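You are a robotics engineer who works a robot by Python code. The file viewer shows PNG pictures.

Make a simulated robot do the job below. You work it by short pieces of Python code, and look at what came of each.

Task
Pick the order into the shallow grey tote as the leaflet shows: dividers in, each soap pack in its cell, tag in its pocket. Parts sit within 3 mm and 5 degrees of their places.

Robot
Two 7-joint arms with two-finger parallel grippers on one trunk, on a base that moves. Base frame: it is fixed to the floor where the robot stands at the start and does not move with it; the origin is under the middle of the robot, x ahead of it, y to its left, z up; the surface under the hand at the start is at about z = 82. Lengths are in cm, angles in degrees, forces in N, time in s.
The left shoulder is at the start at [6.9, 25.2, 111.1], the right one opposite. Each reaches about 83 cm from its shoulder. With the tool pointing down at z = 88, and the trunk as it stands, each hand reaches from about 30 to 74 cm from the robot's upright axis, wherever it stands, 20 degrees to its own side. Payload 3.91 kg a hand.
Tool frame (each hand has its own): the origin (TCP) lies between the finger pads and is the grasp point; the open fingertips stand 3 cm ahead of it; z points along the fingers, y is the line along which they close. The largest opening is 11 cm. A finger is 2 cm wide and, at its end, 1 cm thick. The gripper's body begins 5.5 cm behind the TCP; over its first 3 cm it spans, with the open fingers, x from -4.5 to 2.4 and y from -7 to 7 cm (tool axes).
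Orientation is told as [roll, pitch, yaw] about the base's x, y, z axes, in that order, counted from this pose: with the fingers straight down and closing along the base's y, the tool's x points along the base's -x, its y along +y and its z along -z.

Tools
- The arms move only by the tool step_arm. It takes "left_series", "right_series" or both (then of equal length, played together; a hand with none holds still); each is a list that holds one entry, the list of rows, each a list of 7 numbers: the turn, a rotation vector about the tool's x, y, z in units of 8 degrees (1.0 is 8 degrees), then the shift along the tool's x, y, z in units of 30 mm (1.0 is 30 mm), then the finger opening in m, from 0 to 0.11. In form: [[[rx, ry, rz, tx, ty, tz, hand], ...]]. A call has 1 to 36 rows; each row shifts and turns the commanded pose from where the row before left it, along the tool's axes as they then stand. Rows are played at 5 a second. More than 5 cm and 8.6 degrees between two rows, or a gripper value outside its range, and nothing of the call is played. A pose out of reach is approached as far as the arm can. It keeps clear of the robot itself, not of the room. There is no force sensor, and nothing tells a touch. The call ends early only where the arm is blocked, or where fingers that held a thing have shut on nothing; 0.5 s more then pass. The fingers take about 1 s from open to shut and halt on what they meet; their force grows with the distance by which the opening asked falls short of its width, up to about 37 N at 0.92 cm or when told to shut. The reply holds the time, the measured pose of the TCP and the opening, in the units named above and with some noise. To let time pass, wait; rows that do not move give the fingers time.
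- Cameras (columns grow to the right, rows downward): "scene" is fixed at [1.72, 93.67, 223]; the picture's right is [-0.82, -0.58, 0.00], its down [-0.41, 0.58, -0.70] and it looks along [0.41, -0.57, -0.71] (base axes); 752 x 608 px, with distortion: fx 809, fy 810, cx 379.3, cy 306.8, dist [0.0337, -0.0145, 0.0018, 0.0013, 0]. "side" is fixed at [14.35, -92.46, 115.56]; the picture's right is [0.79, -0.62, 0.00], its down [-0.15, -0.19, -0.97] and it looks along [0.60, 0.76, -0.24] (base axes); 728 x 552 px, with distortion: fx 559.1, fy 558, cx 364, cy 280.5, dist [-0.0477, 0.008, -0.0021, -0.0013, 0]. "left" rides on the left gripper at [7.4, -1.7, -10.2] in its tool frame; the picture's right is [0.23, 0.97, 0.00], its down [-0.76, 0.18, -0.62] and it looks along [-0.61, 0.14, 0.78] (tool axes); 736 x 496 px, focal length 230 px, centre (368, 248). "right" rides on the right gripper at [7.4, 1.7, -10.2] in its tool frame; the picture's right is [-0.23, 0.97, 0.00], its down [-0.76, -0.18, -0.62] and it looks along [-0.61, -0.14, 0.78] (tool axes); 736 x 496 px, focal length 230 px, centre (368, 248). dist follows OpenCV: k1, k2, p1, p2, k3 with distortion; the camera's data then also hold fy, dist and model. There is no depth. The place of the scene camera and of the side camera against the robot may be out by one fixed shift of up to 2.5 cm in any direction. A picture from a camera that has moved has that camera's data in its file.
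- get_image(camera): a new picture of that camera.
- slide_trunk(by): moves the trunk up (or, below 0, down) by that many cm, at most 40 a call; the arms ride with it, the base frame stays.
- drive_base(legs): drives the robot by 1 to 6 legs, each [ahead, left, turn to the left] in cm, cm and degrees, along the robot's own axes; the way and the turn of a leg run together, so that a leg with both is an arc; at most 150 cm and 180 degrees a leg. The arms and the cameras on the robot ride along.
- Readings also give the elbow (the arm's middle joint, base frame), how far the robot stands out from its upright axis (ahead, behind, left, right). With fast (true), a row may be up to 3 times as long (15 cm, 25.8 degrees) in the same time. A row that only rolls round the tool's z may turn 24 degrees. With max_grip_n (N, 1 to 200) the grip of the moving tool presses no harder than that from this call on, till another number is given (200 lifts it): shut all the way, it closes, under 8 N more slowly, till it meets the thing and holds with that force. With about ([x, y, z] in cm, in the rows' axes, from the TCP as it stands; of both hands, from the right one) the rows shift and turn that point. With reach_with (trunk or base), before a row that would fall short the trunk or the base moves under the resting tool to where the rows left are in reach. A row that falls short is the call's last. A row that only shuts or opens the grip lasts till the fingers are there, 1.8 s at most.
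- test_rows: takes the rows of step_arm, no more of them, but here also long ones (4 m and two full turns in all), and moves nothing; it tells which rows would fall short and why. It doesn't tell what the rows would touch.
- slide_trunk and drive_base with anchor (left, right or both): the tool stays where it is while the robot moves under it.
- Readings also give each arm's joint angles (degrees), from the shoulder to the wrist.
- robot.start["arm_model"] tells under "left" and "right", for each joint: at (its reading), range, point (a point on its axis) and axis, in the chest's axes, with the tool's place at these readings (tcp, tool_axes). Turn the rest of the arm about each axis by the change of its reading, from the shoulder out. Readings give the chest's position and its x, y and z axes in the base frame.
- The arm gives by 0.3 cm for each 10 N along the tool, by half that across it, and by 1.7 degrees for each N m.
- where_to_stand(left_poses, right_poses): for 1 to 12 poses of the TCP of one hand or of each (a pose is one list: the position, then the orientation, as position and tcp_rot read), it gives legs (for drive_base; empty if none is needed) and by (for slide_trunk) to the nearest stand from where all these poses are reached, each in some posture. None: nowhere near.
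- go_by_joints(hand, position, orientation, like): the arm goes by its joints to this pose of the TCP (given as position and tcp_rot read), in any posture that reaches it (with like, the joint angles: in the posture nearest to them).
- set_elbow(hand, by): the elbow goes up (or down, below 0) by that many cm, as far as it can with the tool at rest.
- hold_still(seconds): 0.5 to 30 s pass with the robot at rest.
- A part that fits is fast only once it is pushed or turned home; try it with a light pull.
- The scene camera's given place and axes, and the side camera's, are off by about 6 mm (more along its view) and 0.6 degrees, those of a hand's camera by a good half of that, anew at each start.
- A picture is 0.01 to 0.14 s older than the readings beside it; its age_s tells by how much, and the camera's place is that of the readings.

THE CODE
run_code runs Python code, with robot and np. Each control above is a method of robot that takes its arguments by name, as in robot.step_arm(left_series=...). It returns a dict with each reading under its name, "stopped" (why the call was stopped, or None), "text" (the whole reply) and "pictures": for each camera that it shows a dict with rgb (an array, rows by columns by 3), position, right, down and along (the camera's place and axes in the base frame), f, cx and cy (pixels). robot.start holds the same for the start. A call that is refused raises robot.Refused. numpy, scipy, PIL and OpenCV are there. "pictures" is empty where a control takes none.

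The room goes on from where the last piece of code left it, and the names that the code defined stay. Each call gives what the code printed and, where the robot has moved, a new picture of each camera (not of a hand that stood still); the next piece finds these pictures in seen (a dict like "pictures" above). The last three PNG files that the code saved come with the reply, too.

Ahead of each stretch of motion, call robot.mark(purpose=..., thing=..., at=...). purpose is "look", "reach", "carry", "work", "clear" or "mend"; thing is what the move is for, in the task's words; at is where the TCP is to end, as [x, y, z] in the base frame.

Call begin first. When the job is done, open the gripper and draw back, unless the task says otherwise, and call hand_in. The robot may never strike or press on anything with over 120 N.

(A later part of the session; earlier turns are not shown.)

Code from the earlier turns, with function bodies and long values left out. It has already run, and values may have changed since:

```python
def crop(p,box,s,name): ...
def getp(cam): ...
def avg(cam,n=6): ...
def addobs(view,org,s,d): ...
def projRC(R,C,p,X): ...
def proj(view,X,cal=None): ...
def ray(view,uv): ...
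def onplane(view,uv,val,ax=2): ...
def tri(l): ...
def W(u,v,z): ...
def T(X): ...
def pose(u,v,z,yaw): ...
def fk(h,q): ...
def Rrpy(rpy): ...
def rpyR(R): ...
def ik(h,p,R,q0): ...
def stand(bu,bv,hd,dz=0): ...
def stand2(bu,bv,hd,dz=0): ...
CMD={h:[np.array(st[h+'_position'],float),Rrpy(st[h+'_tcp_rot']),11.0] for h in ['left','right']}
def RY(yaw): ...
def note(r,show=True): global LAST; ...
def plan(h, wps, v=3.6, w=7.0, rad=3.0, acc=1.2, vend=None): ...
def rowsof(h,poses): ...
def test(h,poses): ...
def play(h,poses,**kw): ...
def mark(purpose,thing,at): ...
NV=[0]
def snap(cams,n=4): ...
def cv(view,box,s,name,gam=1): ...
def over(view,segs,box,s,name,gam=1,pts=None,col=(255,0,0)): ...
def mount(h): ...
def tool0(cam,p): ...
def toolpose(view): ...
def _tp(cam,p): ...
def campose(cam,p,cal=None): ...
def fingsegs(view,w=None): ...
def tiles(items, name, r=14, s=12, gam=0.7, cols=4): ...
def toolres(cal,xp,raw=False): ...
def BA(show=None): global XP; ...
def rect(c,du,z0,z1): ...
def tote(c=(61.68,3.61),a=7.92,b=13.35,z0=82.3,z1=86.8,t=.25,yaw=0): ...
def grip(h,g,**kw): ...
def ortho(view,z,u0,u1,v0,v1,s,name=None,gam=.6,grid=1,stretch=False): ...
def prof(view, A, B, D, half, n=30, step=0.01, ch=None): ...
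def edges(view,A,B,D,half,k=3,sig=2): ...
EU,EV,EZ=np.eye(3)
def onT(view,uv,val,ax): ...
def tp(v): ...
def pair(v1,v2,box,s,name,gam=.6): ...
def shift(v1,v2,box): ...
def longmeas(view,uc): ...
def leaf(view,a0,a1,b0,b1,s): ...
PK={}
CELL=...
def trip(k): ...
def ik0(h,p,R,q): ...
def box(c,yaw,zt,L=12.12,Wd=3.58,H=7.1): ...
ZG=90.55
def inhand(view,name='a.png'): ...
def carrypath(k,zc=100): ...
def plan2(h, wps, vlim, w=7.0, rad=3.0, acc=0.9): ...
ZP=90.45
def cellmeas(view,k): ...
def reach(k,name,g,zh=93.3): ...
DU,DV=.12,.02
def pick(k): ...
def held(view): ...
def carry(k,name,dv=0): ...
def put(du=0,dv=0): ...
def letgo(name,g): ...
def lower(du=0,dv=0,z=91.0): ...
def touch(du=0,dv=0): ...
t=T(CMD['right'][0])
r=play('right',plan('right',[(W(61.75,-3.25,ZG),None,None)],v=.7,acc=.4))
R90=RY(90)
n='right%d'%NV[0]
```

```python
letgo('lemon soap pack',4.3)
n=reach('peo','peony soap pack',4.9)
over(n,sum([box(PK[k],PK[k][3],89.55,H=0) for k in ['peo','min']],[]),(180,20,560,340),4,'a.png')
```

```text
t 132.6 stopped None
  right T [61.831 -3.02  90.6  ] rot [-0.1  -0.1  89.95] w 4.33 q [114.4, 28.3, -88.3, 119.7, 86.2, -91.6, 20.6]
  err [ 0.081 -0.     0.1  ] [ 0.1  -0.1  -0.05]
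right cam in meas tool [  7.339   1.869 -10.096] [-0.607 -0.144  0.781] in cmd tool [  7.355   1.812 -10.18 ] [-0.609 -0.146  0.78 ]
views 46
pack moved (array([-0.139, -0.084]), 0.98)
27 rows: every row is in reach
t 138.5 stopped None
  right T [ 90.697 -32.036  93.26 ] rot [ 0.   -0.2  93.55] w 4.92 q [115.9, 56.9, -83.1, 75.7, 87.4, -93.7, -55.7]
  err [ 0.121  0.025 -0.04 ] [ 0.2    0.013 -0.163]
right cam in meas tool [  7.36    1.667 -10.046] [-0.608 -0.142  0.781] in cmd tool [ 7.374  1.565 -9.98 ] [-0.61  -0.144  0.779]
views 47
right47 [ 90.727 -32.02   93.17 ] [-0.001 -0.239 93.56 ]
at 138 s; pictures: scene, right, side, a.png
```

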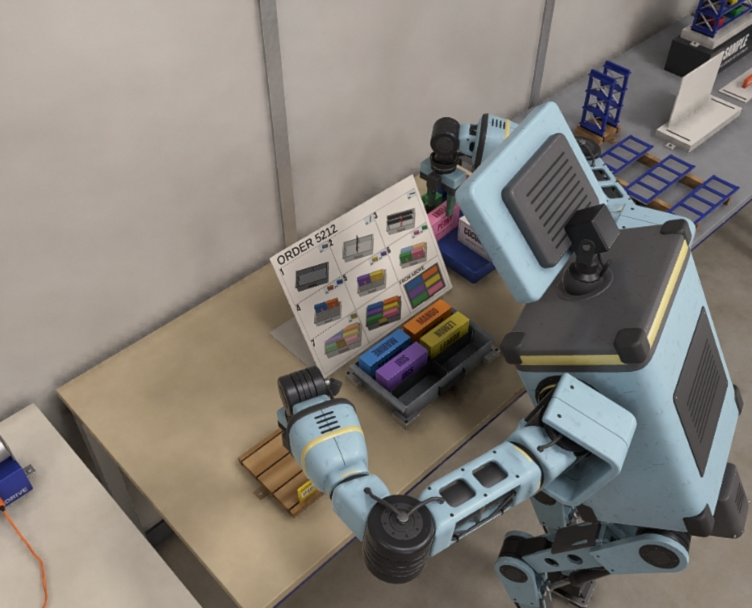

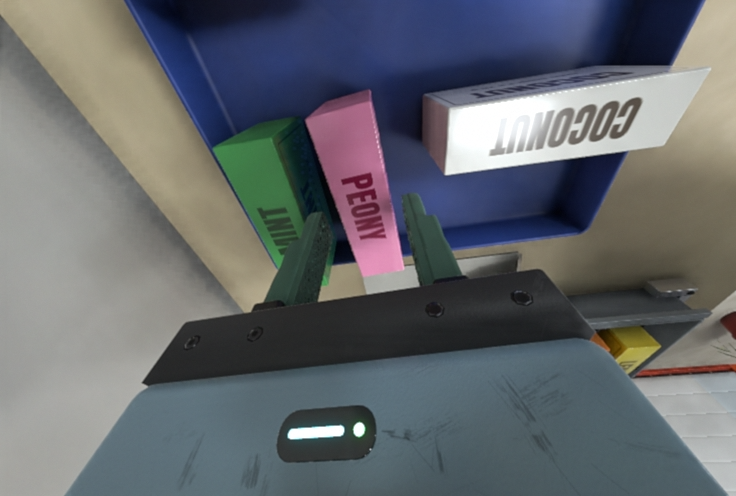

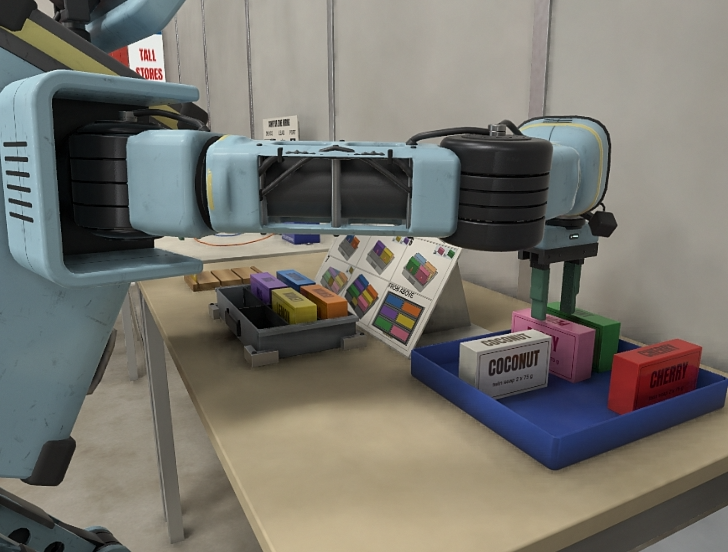

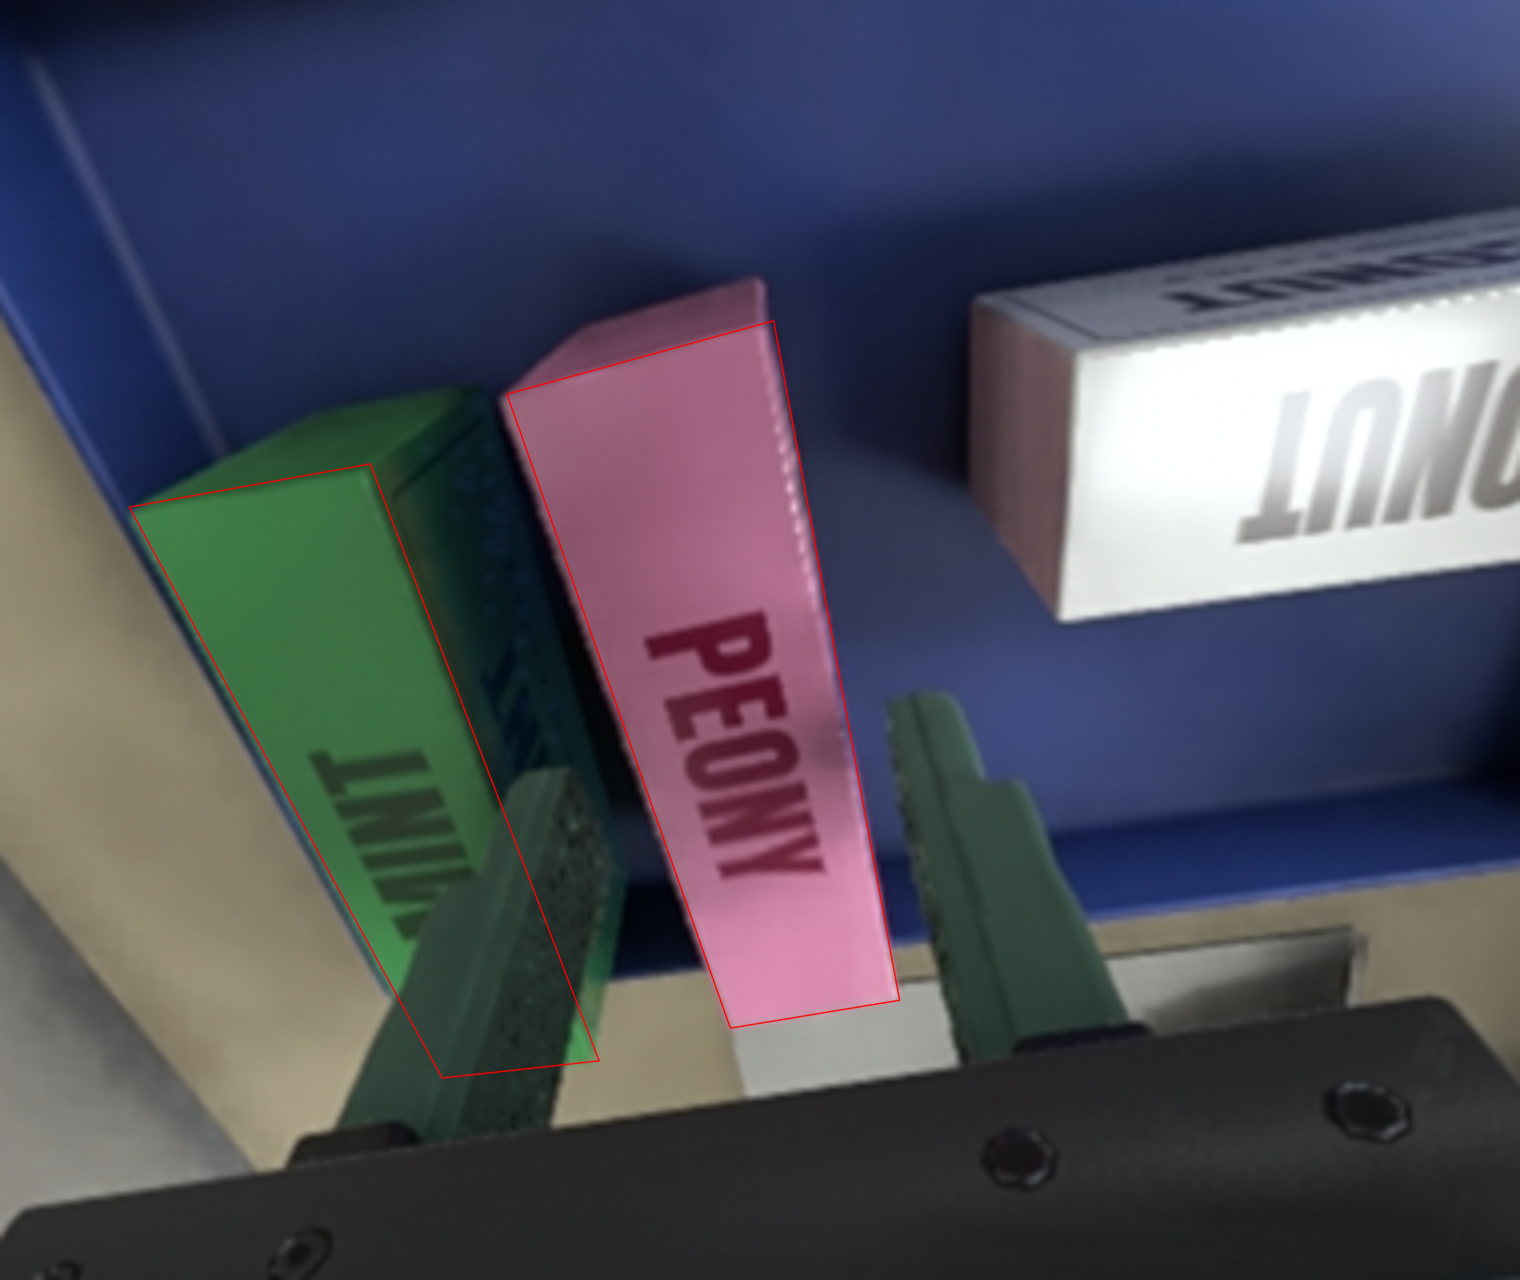

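```python
g=pick('peo');held(g)
n=carry('peo','peony soap pack',dv=.1)
_=ortho(n,86.8,52,71,-13,8,55,'a.png')
```

```text
t 140.1 stopped None
  right T [ 90.544 -32.086  90.43 ] rot [-0.1  -0.2  93.55] w 4.92 q [112.9, 57.1, -83.3, 76.1, 86.5, -90.8, -55.6]
  err [-0.032 -0.026 -0.12 ] [ 0.206 -0.087 -0.163]
t 141.1 stopped None
  right T [ 90.571 -32.122  90.43 ] rot [ 0.   -0.2  93.55] w 3.53 q [112.9, 57.1, -83.3, 75.9, 86.5, -90.8, -55.7]
  err [-0.004 -0.061 -0.12 ] [ 0.2    0.013 -0.163]
right cam in meas tool [  7.431   1.748 -10.316] [-0.606 -0.14   0.783] in cmd tool [  7.523   1.777 -10.17 ] [-0.608 -0.142  0.781]
views 48
right48 end [(np.float64(5.82), 0.1), (np.float64(6.06), -5.4), (np.float64(6.45), -2.8)] side [(np.float64(-1.8), 14.0)]
30 rows: every row is in reach
t 147.5 stopped None
  right T [56.404 -3.152 98.46 ] rot [ 0.    0.2  90.25] w 3.53 q [125.2, 24.6, -83.9, 125.8, 99.8, -93.8, 30.8]
  err [ 0.014 -0.167  0.06 ] [-0.2  -0.    0.25]
right cam in meas tool [  7.292   1.668 -10.115] [-0.607 -0.143  0.782] in cmd tool [  7.431   1.622 -10.2  ] [-0.605 -0.14   0.784]
views 49
right49 [56.437 -3.107 98.403] [-0.021  0.187 90.253]
right49 end [(np.float64(6.03), 4.2), (np.float64(6.19), 0.2), (np.float64(6.44), -1.5)] side [(np.float64(-1.74), -3.6)]
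at 148 s; pictures: scene, right, side, a.png
```

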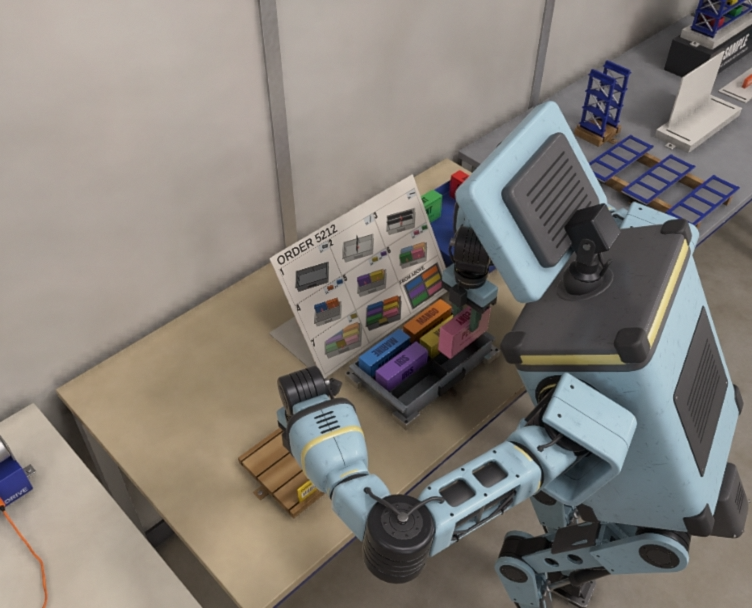

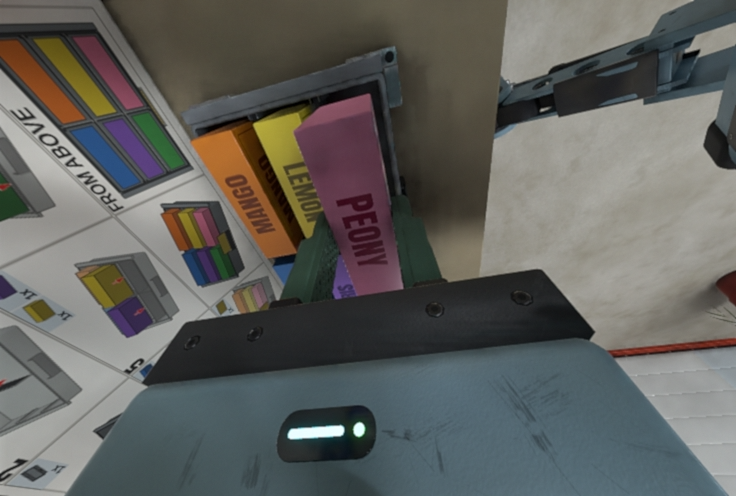

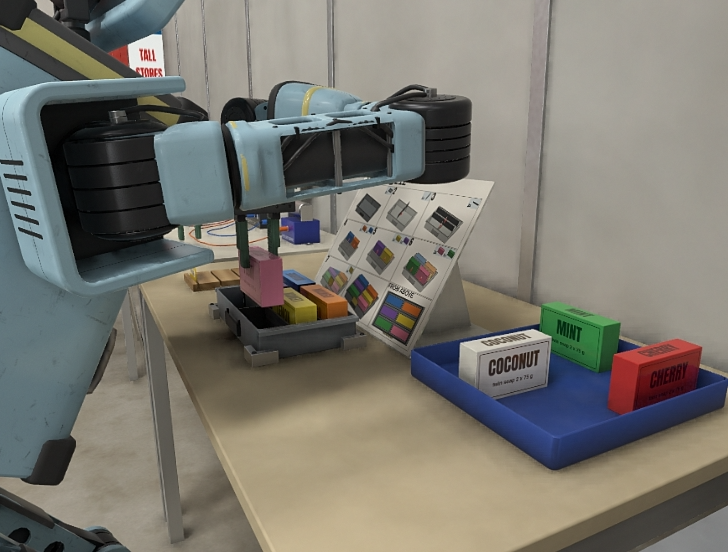

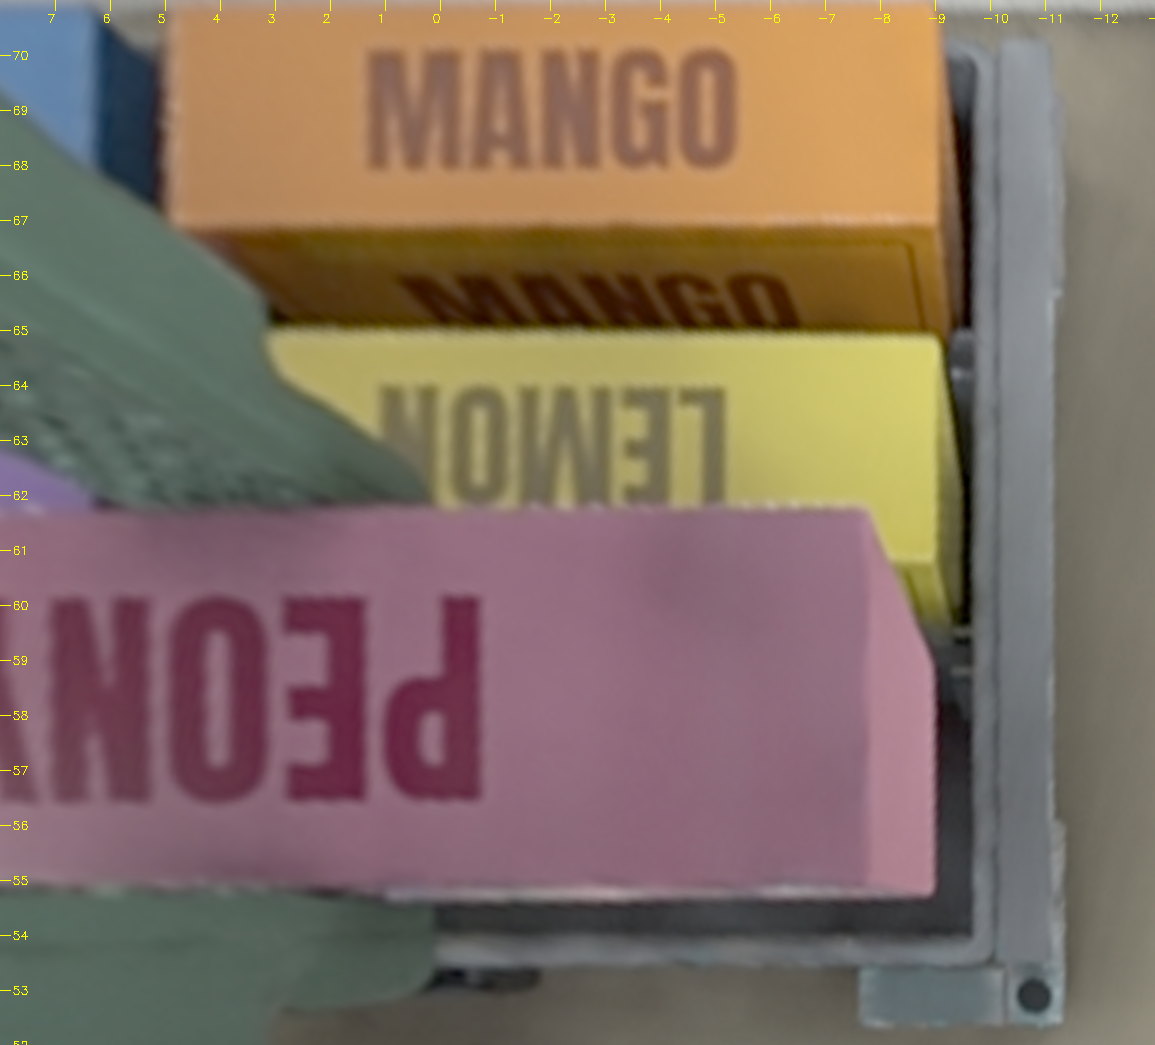

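```python
n=lower(0,0,90.8)
print('wall',[edges(n,(u-.8,-9.9,87.1),(u+.8,-9.9,87.1),EV,.4,3) for u in (56.5,61.7)])
print('front',edges(n,(53.7,-9,87.1),(53.7,-6,87.1),EU,.5,2),'lemon end',edges(n,(60.7,-9.25,89.52),(62.7,-9.25,89.52),EV,.2,1),'lemon far side',edges(n,(63.5,-8.5,89.52),(63.5,-6,89.52),EU,.3,1))
_=ortho(n,86.8,52,66,-12,2,70,'a.png')
```

```text
t 149.6 stopped None
  right T [56.326 -3.168 90.77 ] rot [ 0.    0.1  90.25] w 3.53 q [117.8, 24.7, -91.9, 127.2, 87.9, -88.8, 31.3]
  err [-0.064 -0.183 -0.03 ] [-0.1  -0.    0.25]
right cam in meas tool [  7.243   1.562 -10.157] [-0.606 -0.141  0.783] in cmd tool [  7.415   1.595 -10.14 ] [-0.605 -0.139  0.784]
views 50
right50 [56.406 -3.101 90.731] [-0.024  0.139 90.333]
right50 end [(np.float64(5.98), 2.0), (np.float64(6.08), -3.3), (np.float64(6.37), -4.8)] side [(np.float64(-1.81), 12.1)]
wall [[(-10.16, -2.9), (-10.05, 2.3), (-9.67, -6.3)], [(-10.15, -3.4), (-10.04, 3.1), (-9.66, -8.1)]]
front [(53.82, -2.5), (54.09, -2.4)] lemon end [(-9.17, 6.8)] lemon far side [(63.69, -12.9)]
at 150 s; pictures: scene, right, side, a.png
```

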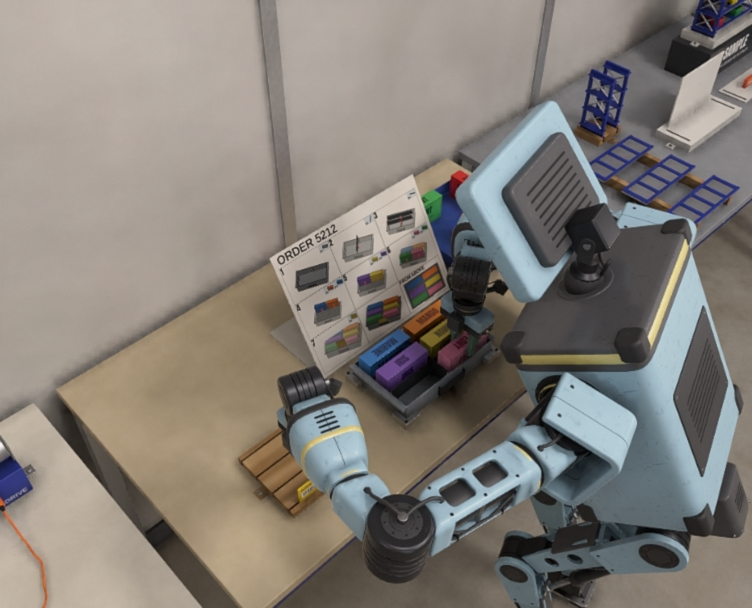

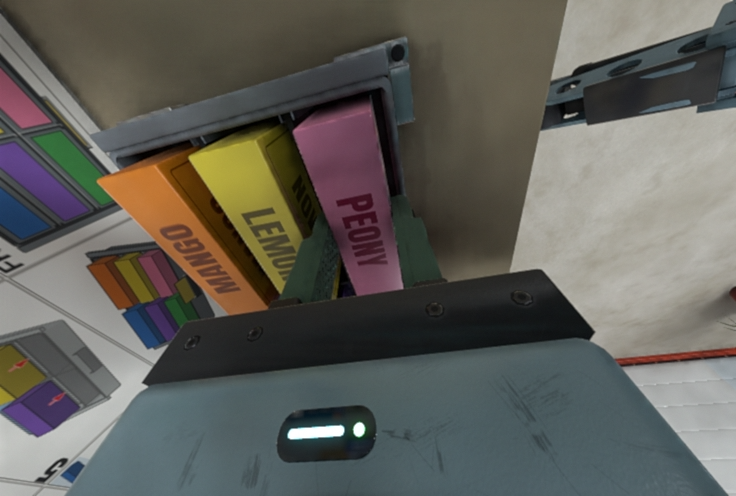

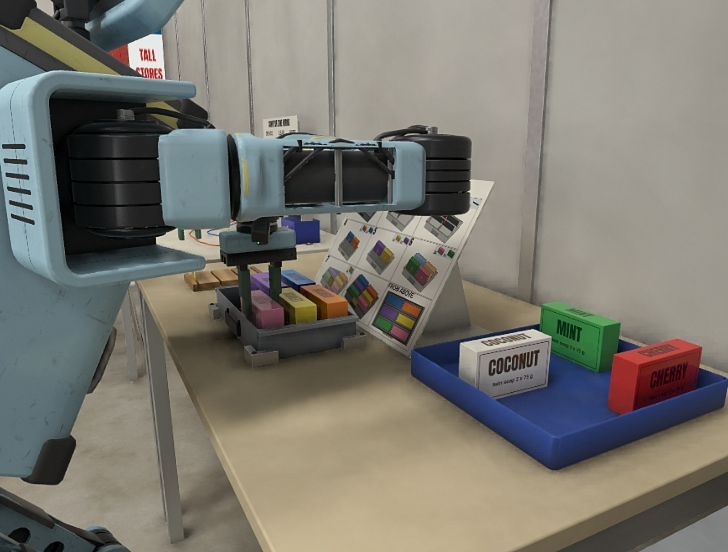

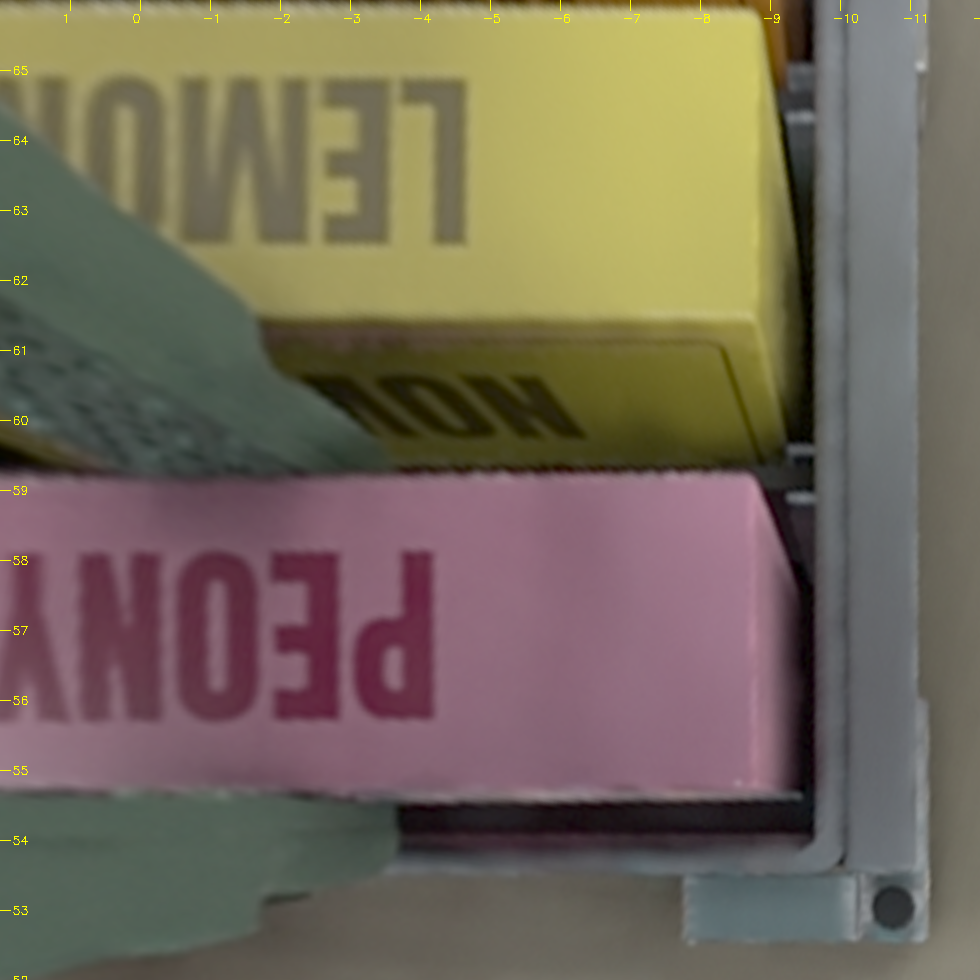

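```python
touch(.06,0); letgo('peony soap pack',4.3)
n='right%d'%NV[0]
print('wall',edges(n,(55.7,-9.9,87.1),(57.3,-9.9,87.1),EV,.4,3),'peony end',edges(n,(55.5,-9.2,89.52),(57.5,-9.2,89.52),EV,.2,2),'side',edges(n,(58.2,-8.5,89.52),(58.2,-6,89.52),EU,.3,1),'lemon side',edges(n,(63.6,-8.5,89.52),(63.6,-6,89.52),EU,.3,1))
n=reach('min','mint soap pack',5.2)
over(n,sum([box(PK[k],PK[k][3],89.55,H=0) for k in ['min']],[]),(180,20,560,340),3,'a.png')
```

```text
t 150.4 stopped None
  right T [56.549 -3.164 90.5  ] rot [ 0.    0.1  90.25] w 3.53 q [117.6, 24.9, -92.1, 126.9, 87.5, -88.6, 31.0]
  err [ 0.099 -0.179  0.05 ] [-0.1  -0.    0.25]
right cam in meas tool [  7.378   1.679 -10.157] [-0.608 -0.143  0.781] in cmd tool [  7.547   1.547 -10.22 ] [-0.607 -0.14   0.782]
views 51
t 151.1 stopped None
  right T [56.553 -3.133 90.46 ] rot [ 0.    0.   89.95] w 4.33 q [117.5, 24.9, -92.1, 126.9, 87.4, -88.6, 31.2]
  err [ 0.103 -0.148  0.01 ] [ 0.    0.   -0.05]
right cam in meas tool [  7.418   1.63  -10.21 ] [-0.607 -0.141  0.782] in cmd tool [  7.564   1.533 -10.22 ] [-0.607 -0.141  0.782]
views 52
pack moved (array([-0.141, -0.198]), 0.98)
wall [(-10.23, -3.2), (-10.12, 2.5), (-9.74, -7.1)] peony end [(-9.37, 3.2), (-9.26, 4.0)] side [(58.38, -11.5)] lemon side [(63.69, -13.5)]
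30 rows: every row is in reach
t 157.5 stopped None
  right T [ 96.609 -31.625  93.34 ] rot [ 0.    0.   89.65] w 5.23 q [116.3, 44.5, -82.9, 51.3, 85.3, -93.2, -64.0]
  err [-0.102 -0.181  0.04 ] [0.    0.    0.084]
right cam in meas tool [  7.393   1.629 -10.16 ] [-0.607 -0.142  0.782] in cmd tool [  7.578   1.718 -10.2  ] [-0.607 -0.141  0.782]
views 53
right53 [ 96.66  -31.631  93.306] [-0.036 -0.004 89.699]
at 158 s; pictures: scene, right, side, a.png
```

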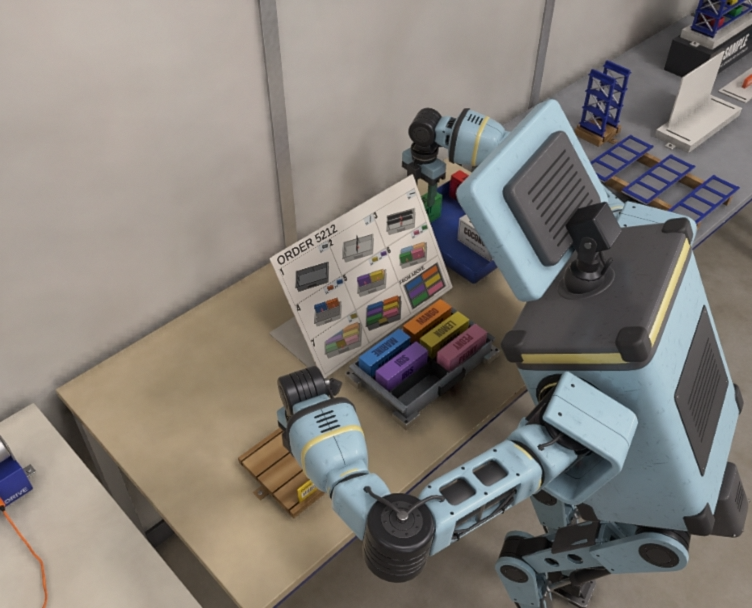

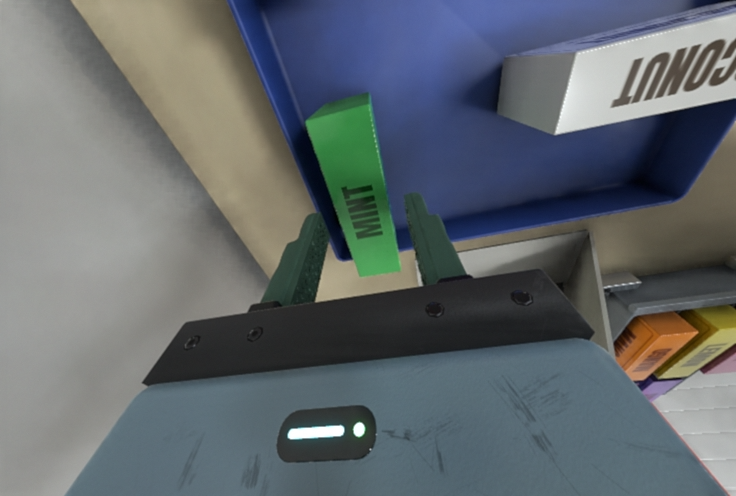

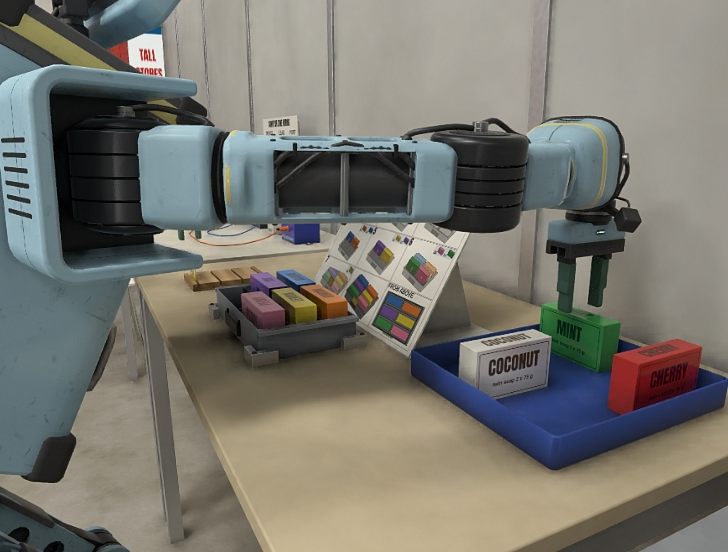

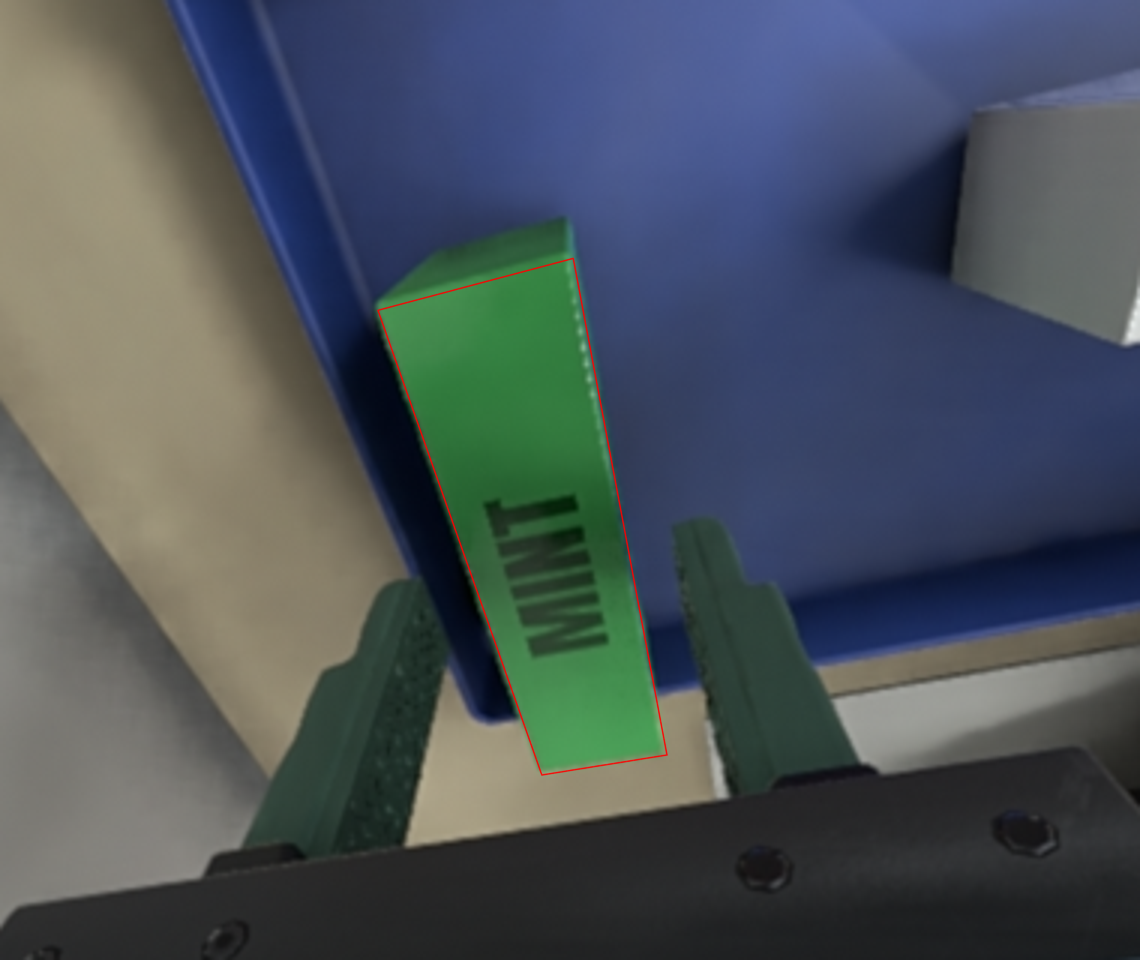

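```python
PK['min'][:2]+=[.05,.05]
g=pick('min');held(g)
u,v,_,y=PK['min'];cu,cv_=CELL['min'];cu+=DU;cv_+=DV
mark('carry','mint soap pack',W(cu,cv_,ZP))
ps=plan2('right',[(W(u,v,101.5),None,None),(W(72,-30.5,101.3),RY(90),None),(W(cu,cv_,101),RY(90),None),(W(cu,cv_,98.4),None,None)],[1.9,3.4,3.6,1.6],rad=[2,10,2])
r=test('right',ps); assert 'every row' in r['text']
play('right',ps); snap(['right','side','scene']);n='right%d'%NV[0];tp(n);held(n)
_=ortho(n,86.8,52,71,-3,20,60,'a.png')
```

```text
t 159.0 stopped None
  right T [ 96.731 -31.366  90.59 ] rot [ 0.    0.   89.65] w 5.23 q [113.4, 44.1, -82.6, 50.5, 84.7, -90.6, -64.4]
  err [-0.029  0.027  0.04 ] [0.    0.    0.084]
t 160.1 stopped None
  right T [ 96.765 -31.329  90.6  ] rot [ 0.    0.   89.65] w 3.51 q [113.4, 44.0, -82.5, 50.3, 84.7, -90.6, -64.5]
  err [0.004 0.064 0.05 ] [0.    0.    0.084]
right cam in meas tool [  7.536   1.63  -10.16 ] [-0.605 -0.141  0.783] in cmd tool [  7.474   1.616 -10.21 ] [-0.606 -0.14   0.783]
views 54
right54 end [(np.float64(5.89), 0.5), (np.float64(6.11), -4.8), (np.float64(6.47), -1.4)] side [(np.float64(-1.78), 10.7)]
33 rows: every row is in reach
t 167.0 stopped None
  right T [56.409 10.425 98.38 ] rot [ 0.    0.   89.65] w 3.5 q [124.2, 2.7, -85.4, 99.4, 96.3, -93.9, 26.6]
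  err [ 0.019  0.02  -0.02 ] [ 0.    0.   -0.35]
right cam in meas tool [  7.425   1.786 -10.18 ] [-0.608 -0.14   0.781] in cmd tool [  7.394   1.812 -10.16 ] [-0.607 -0.144  0.781]
views 55
right55 [56.374 10.408 98.357] [ 0.045 -0.049 89.697]
right55 end [(np.float64(6.06), 0.9), (np.float64(6.13), -0.9), (np.float64(6.48), -1.4)] side [(np.float64(-1.71), -4.2)]
at 167 s; pictures: scene, right, side, a.png
```

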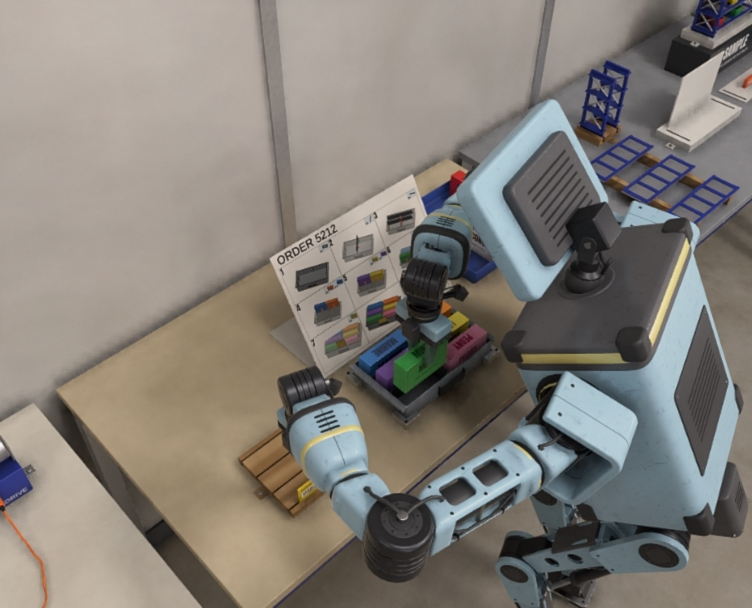

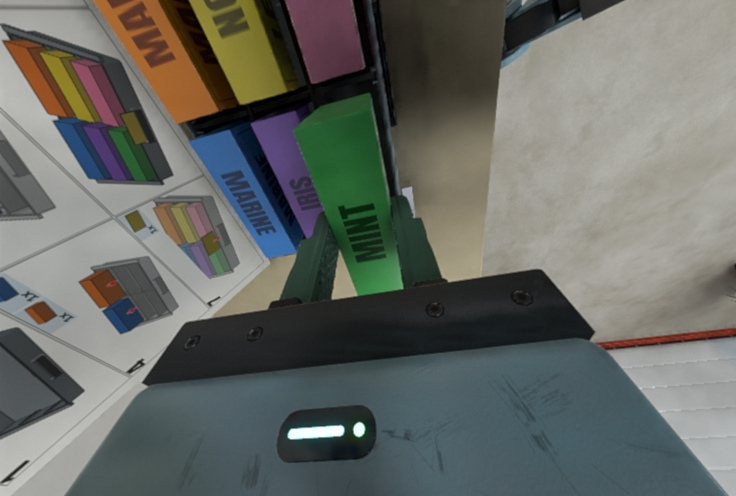

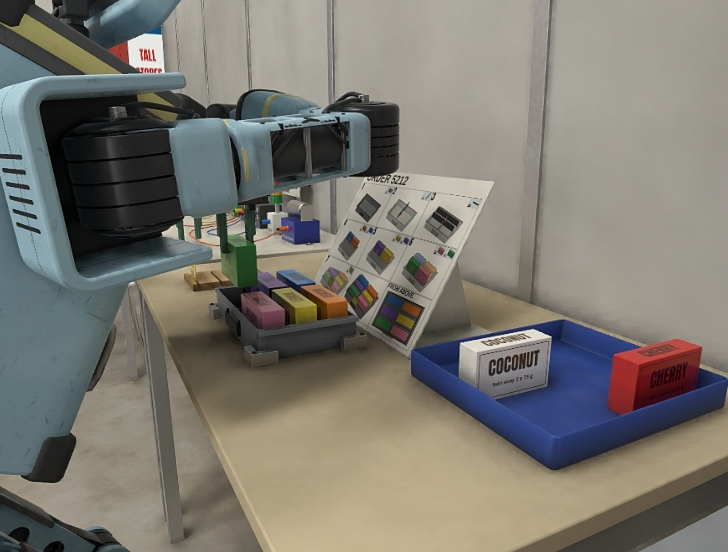

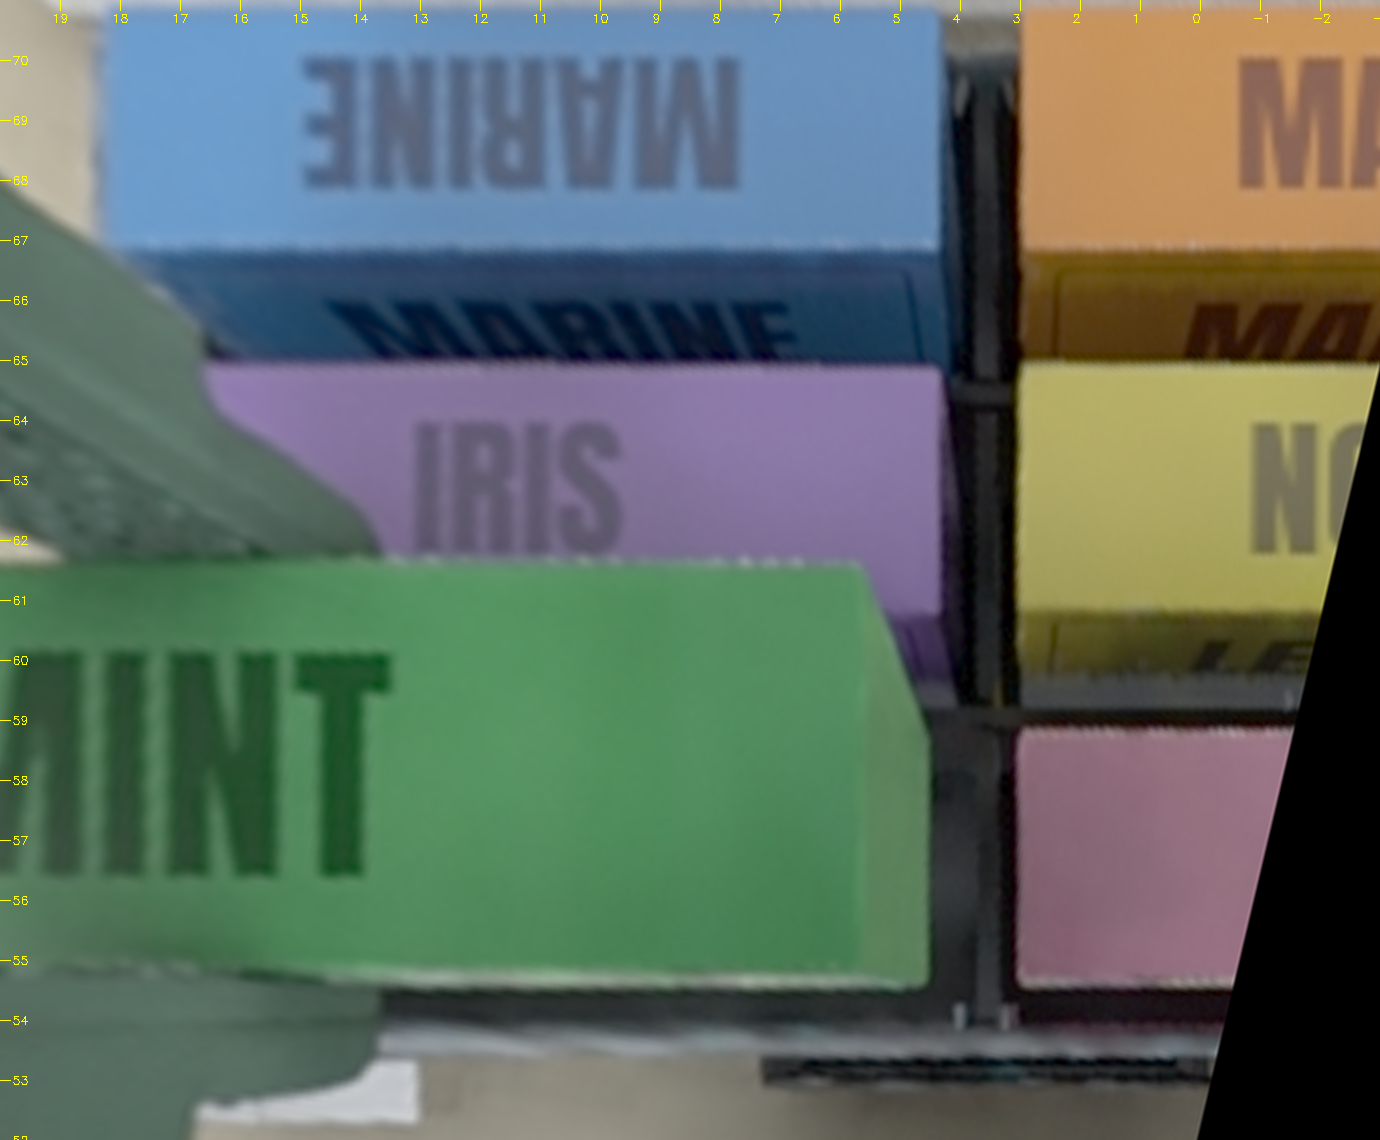

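```python
n=put(.03,0)
_=ortho(n,86.8,52,66,-2,10,80,'a.png')
_=ortho(n,89.52,52,71,-2,20,55,'b.png')
```

```text
t 169.3 stopped None
  right T [56.446 10.341 90.57 ] rot [ 0.    0.   89.65] w 3.5 q [116.8, 3.1, -91.6, 100.5, 88.0, -88.7, 26.9]
  err [ 0.026 -0.064  0.12 ] [ 0.    0.   -0.35]
right cam in meas tool [  7.313   1.584 -10.21 ] [-0.607 -0.14   0.782] in cmd tool [  7.367   1.603 -10.33 ] [-0.606 -0.144  0.782]
views 56
right56 [56.514 10.375 90.56 ] [ 0.018  0.001 89.711]
right56 end [(np.float64(5.87), 0.2), (np.float64(6.11), -5.9), (np.float64(6.25), -1.3)] side [(np.float64(-1.79), 9.3)]
at 169 s; pictures: scene, right, side, a.png, b.png
```

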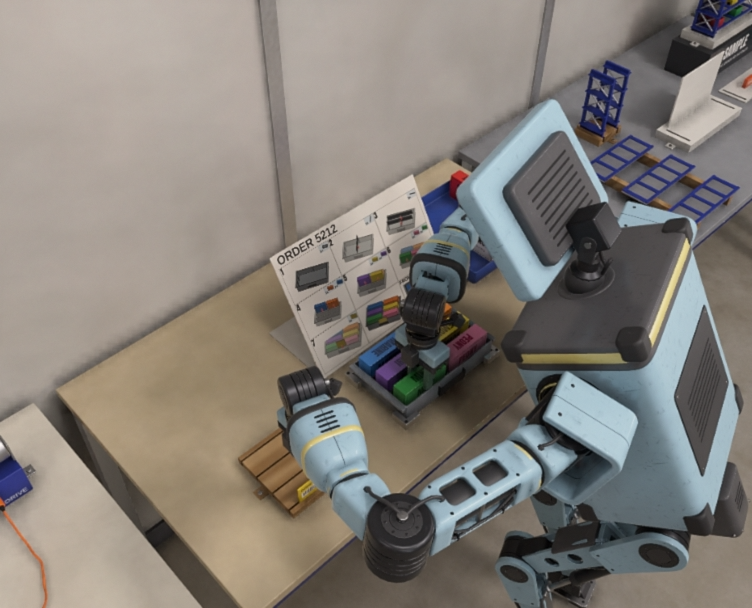

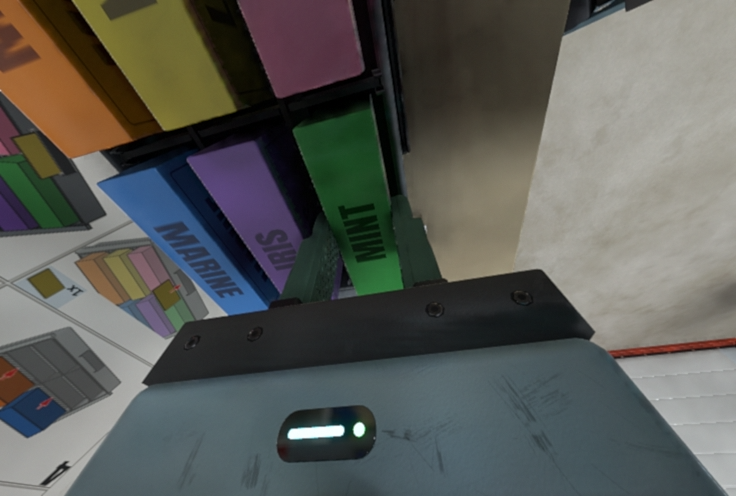

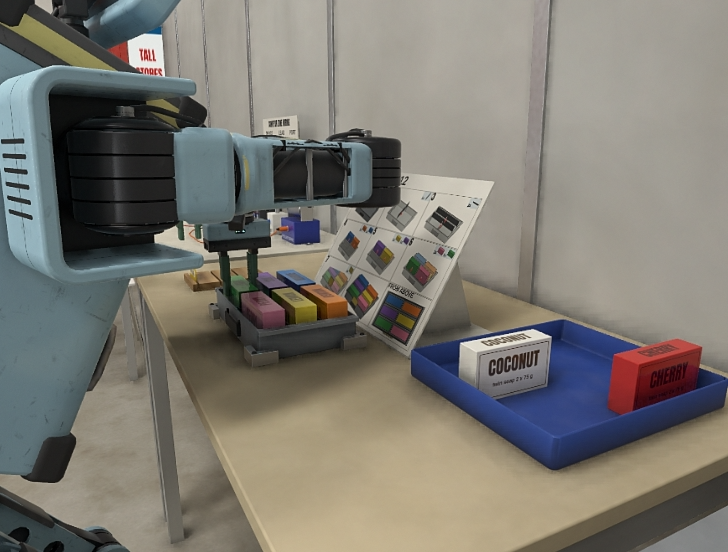

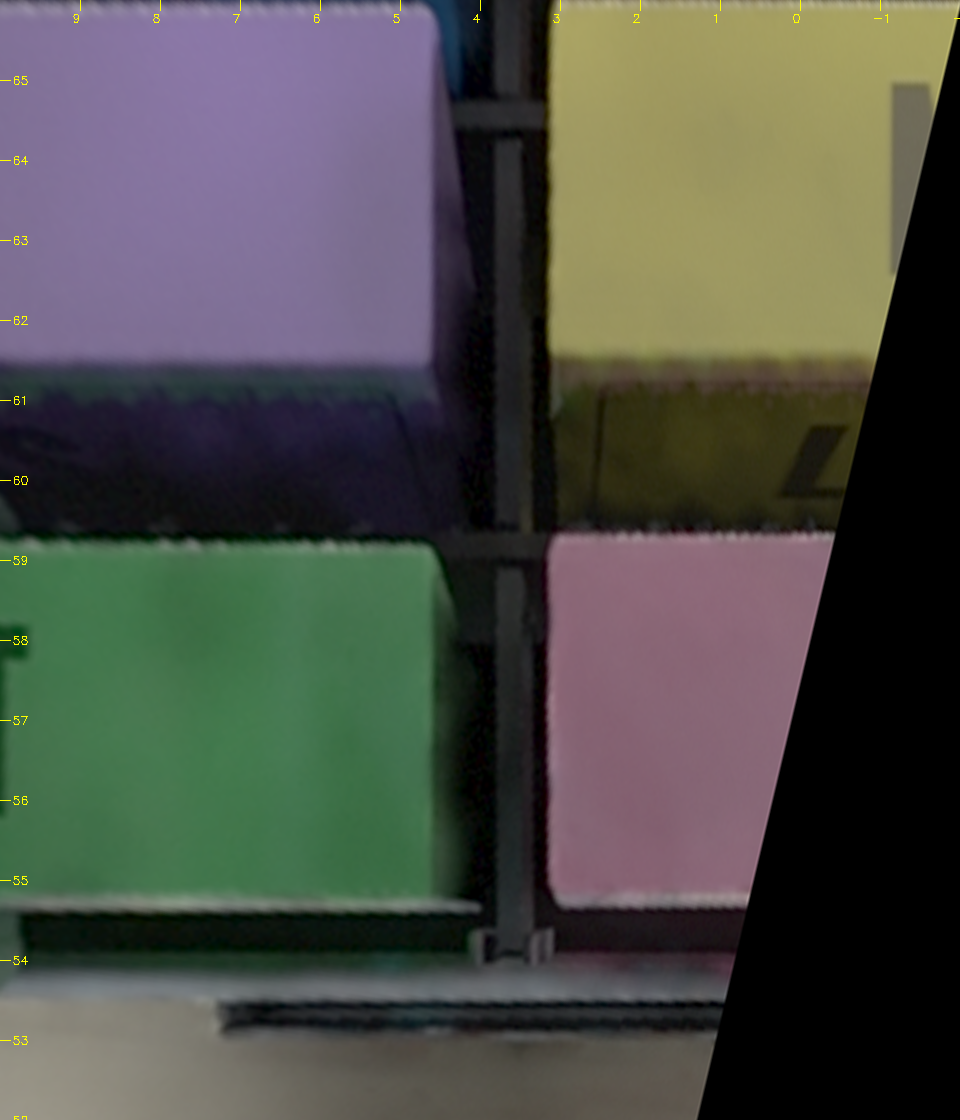

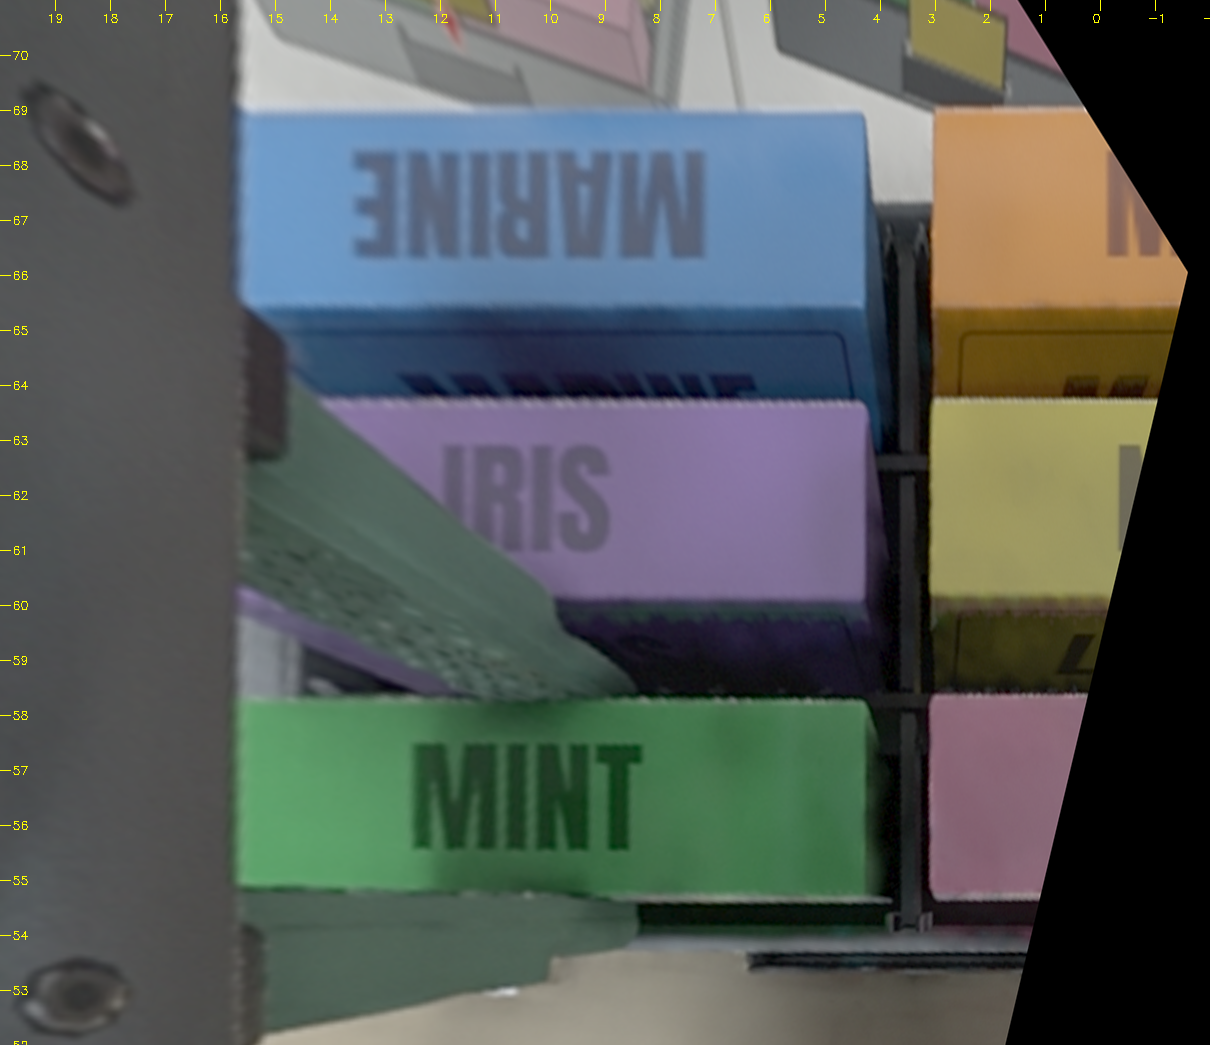

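```python
letgo('mint soap pack',4.3)
t=T(CMD['right'][0]);park=W(64,-26,102)
mark('clear','mint soap pack',park)
ps=plan2('right',[(W(t[0],t[1],97),None,None),(park,RY(70),None)],[1.3,3.4],rad=2.5)
r=test('right',ps); assert 'every row' in r['text']
play('right',ps); snap(['right','side','scene','left'],6)
cv('side0',(215,295,260,350),24,'a.png',.6)
cv('left7',(300,0,520,110),7,'b.png',.5)
cv('right0',(535,158,620,190),18,'c.png',.55)
```

```text
t 169.9 stopped None
  right T [56.493 10.309 90.39 ] rot [ 0.    0.   89.95] w 4.31 q [116.7, 3.1, -91.7, 100.5, 87.9, -88.6, 26.6]
  err [ 0.073 -0.096 -0.06 ] [ 0.    0.   -0.05]
right cam in meas tool [  7.488   1.728 -10.24 ] [-0.607 -0.141  0.782] in cmd tool [  7.583   1.662 -10.18 ] [-0.607 -0.141  0.782]
views 57
pack moved (array([-0.06 ,  1.145]), 0.98)
23 rows: every row is in reach
t 175.0 stopped None
  right T [ 63.971 -26.286 101.92 ] rot [ 0.1  -0.1  70.35] w 4.31 q [123.8, 72.7, -75.1, 136.2, 105.9, -102.4, 14.3]
  err [-0.029 -0.286 -0.08 ] [0.128 0.06  0.35 ]
right cam in meas tool [  7.429   1.691 -10.3  ] [-0.606 -0.142  0.783] in cmd tool [  7.735   1.557 -10.21 ] [-0.608 -0.137  0.782]
left cam in meas tool [  7.298  -1.678 -10.171] [-0.607  0.14   0.782] in cmd tool [  7.276  -1.635 -10.23 ] [-0.605  0.138  0.784]
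views 58
at 175 s; pictures: scene, right, side, a.png, b.png, c.png
```

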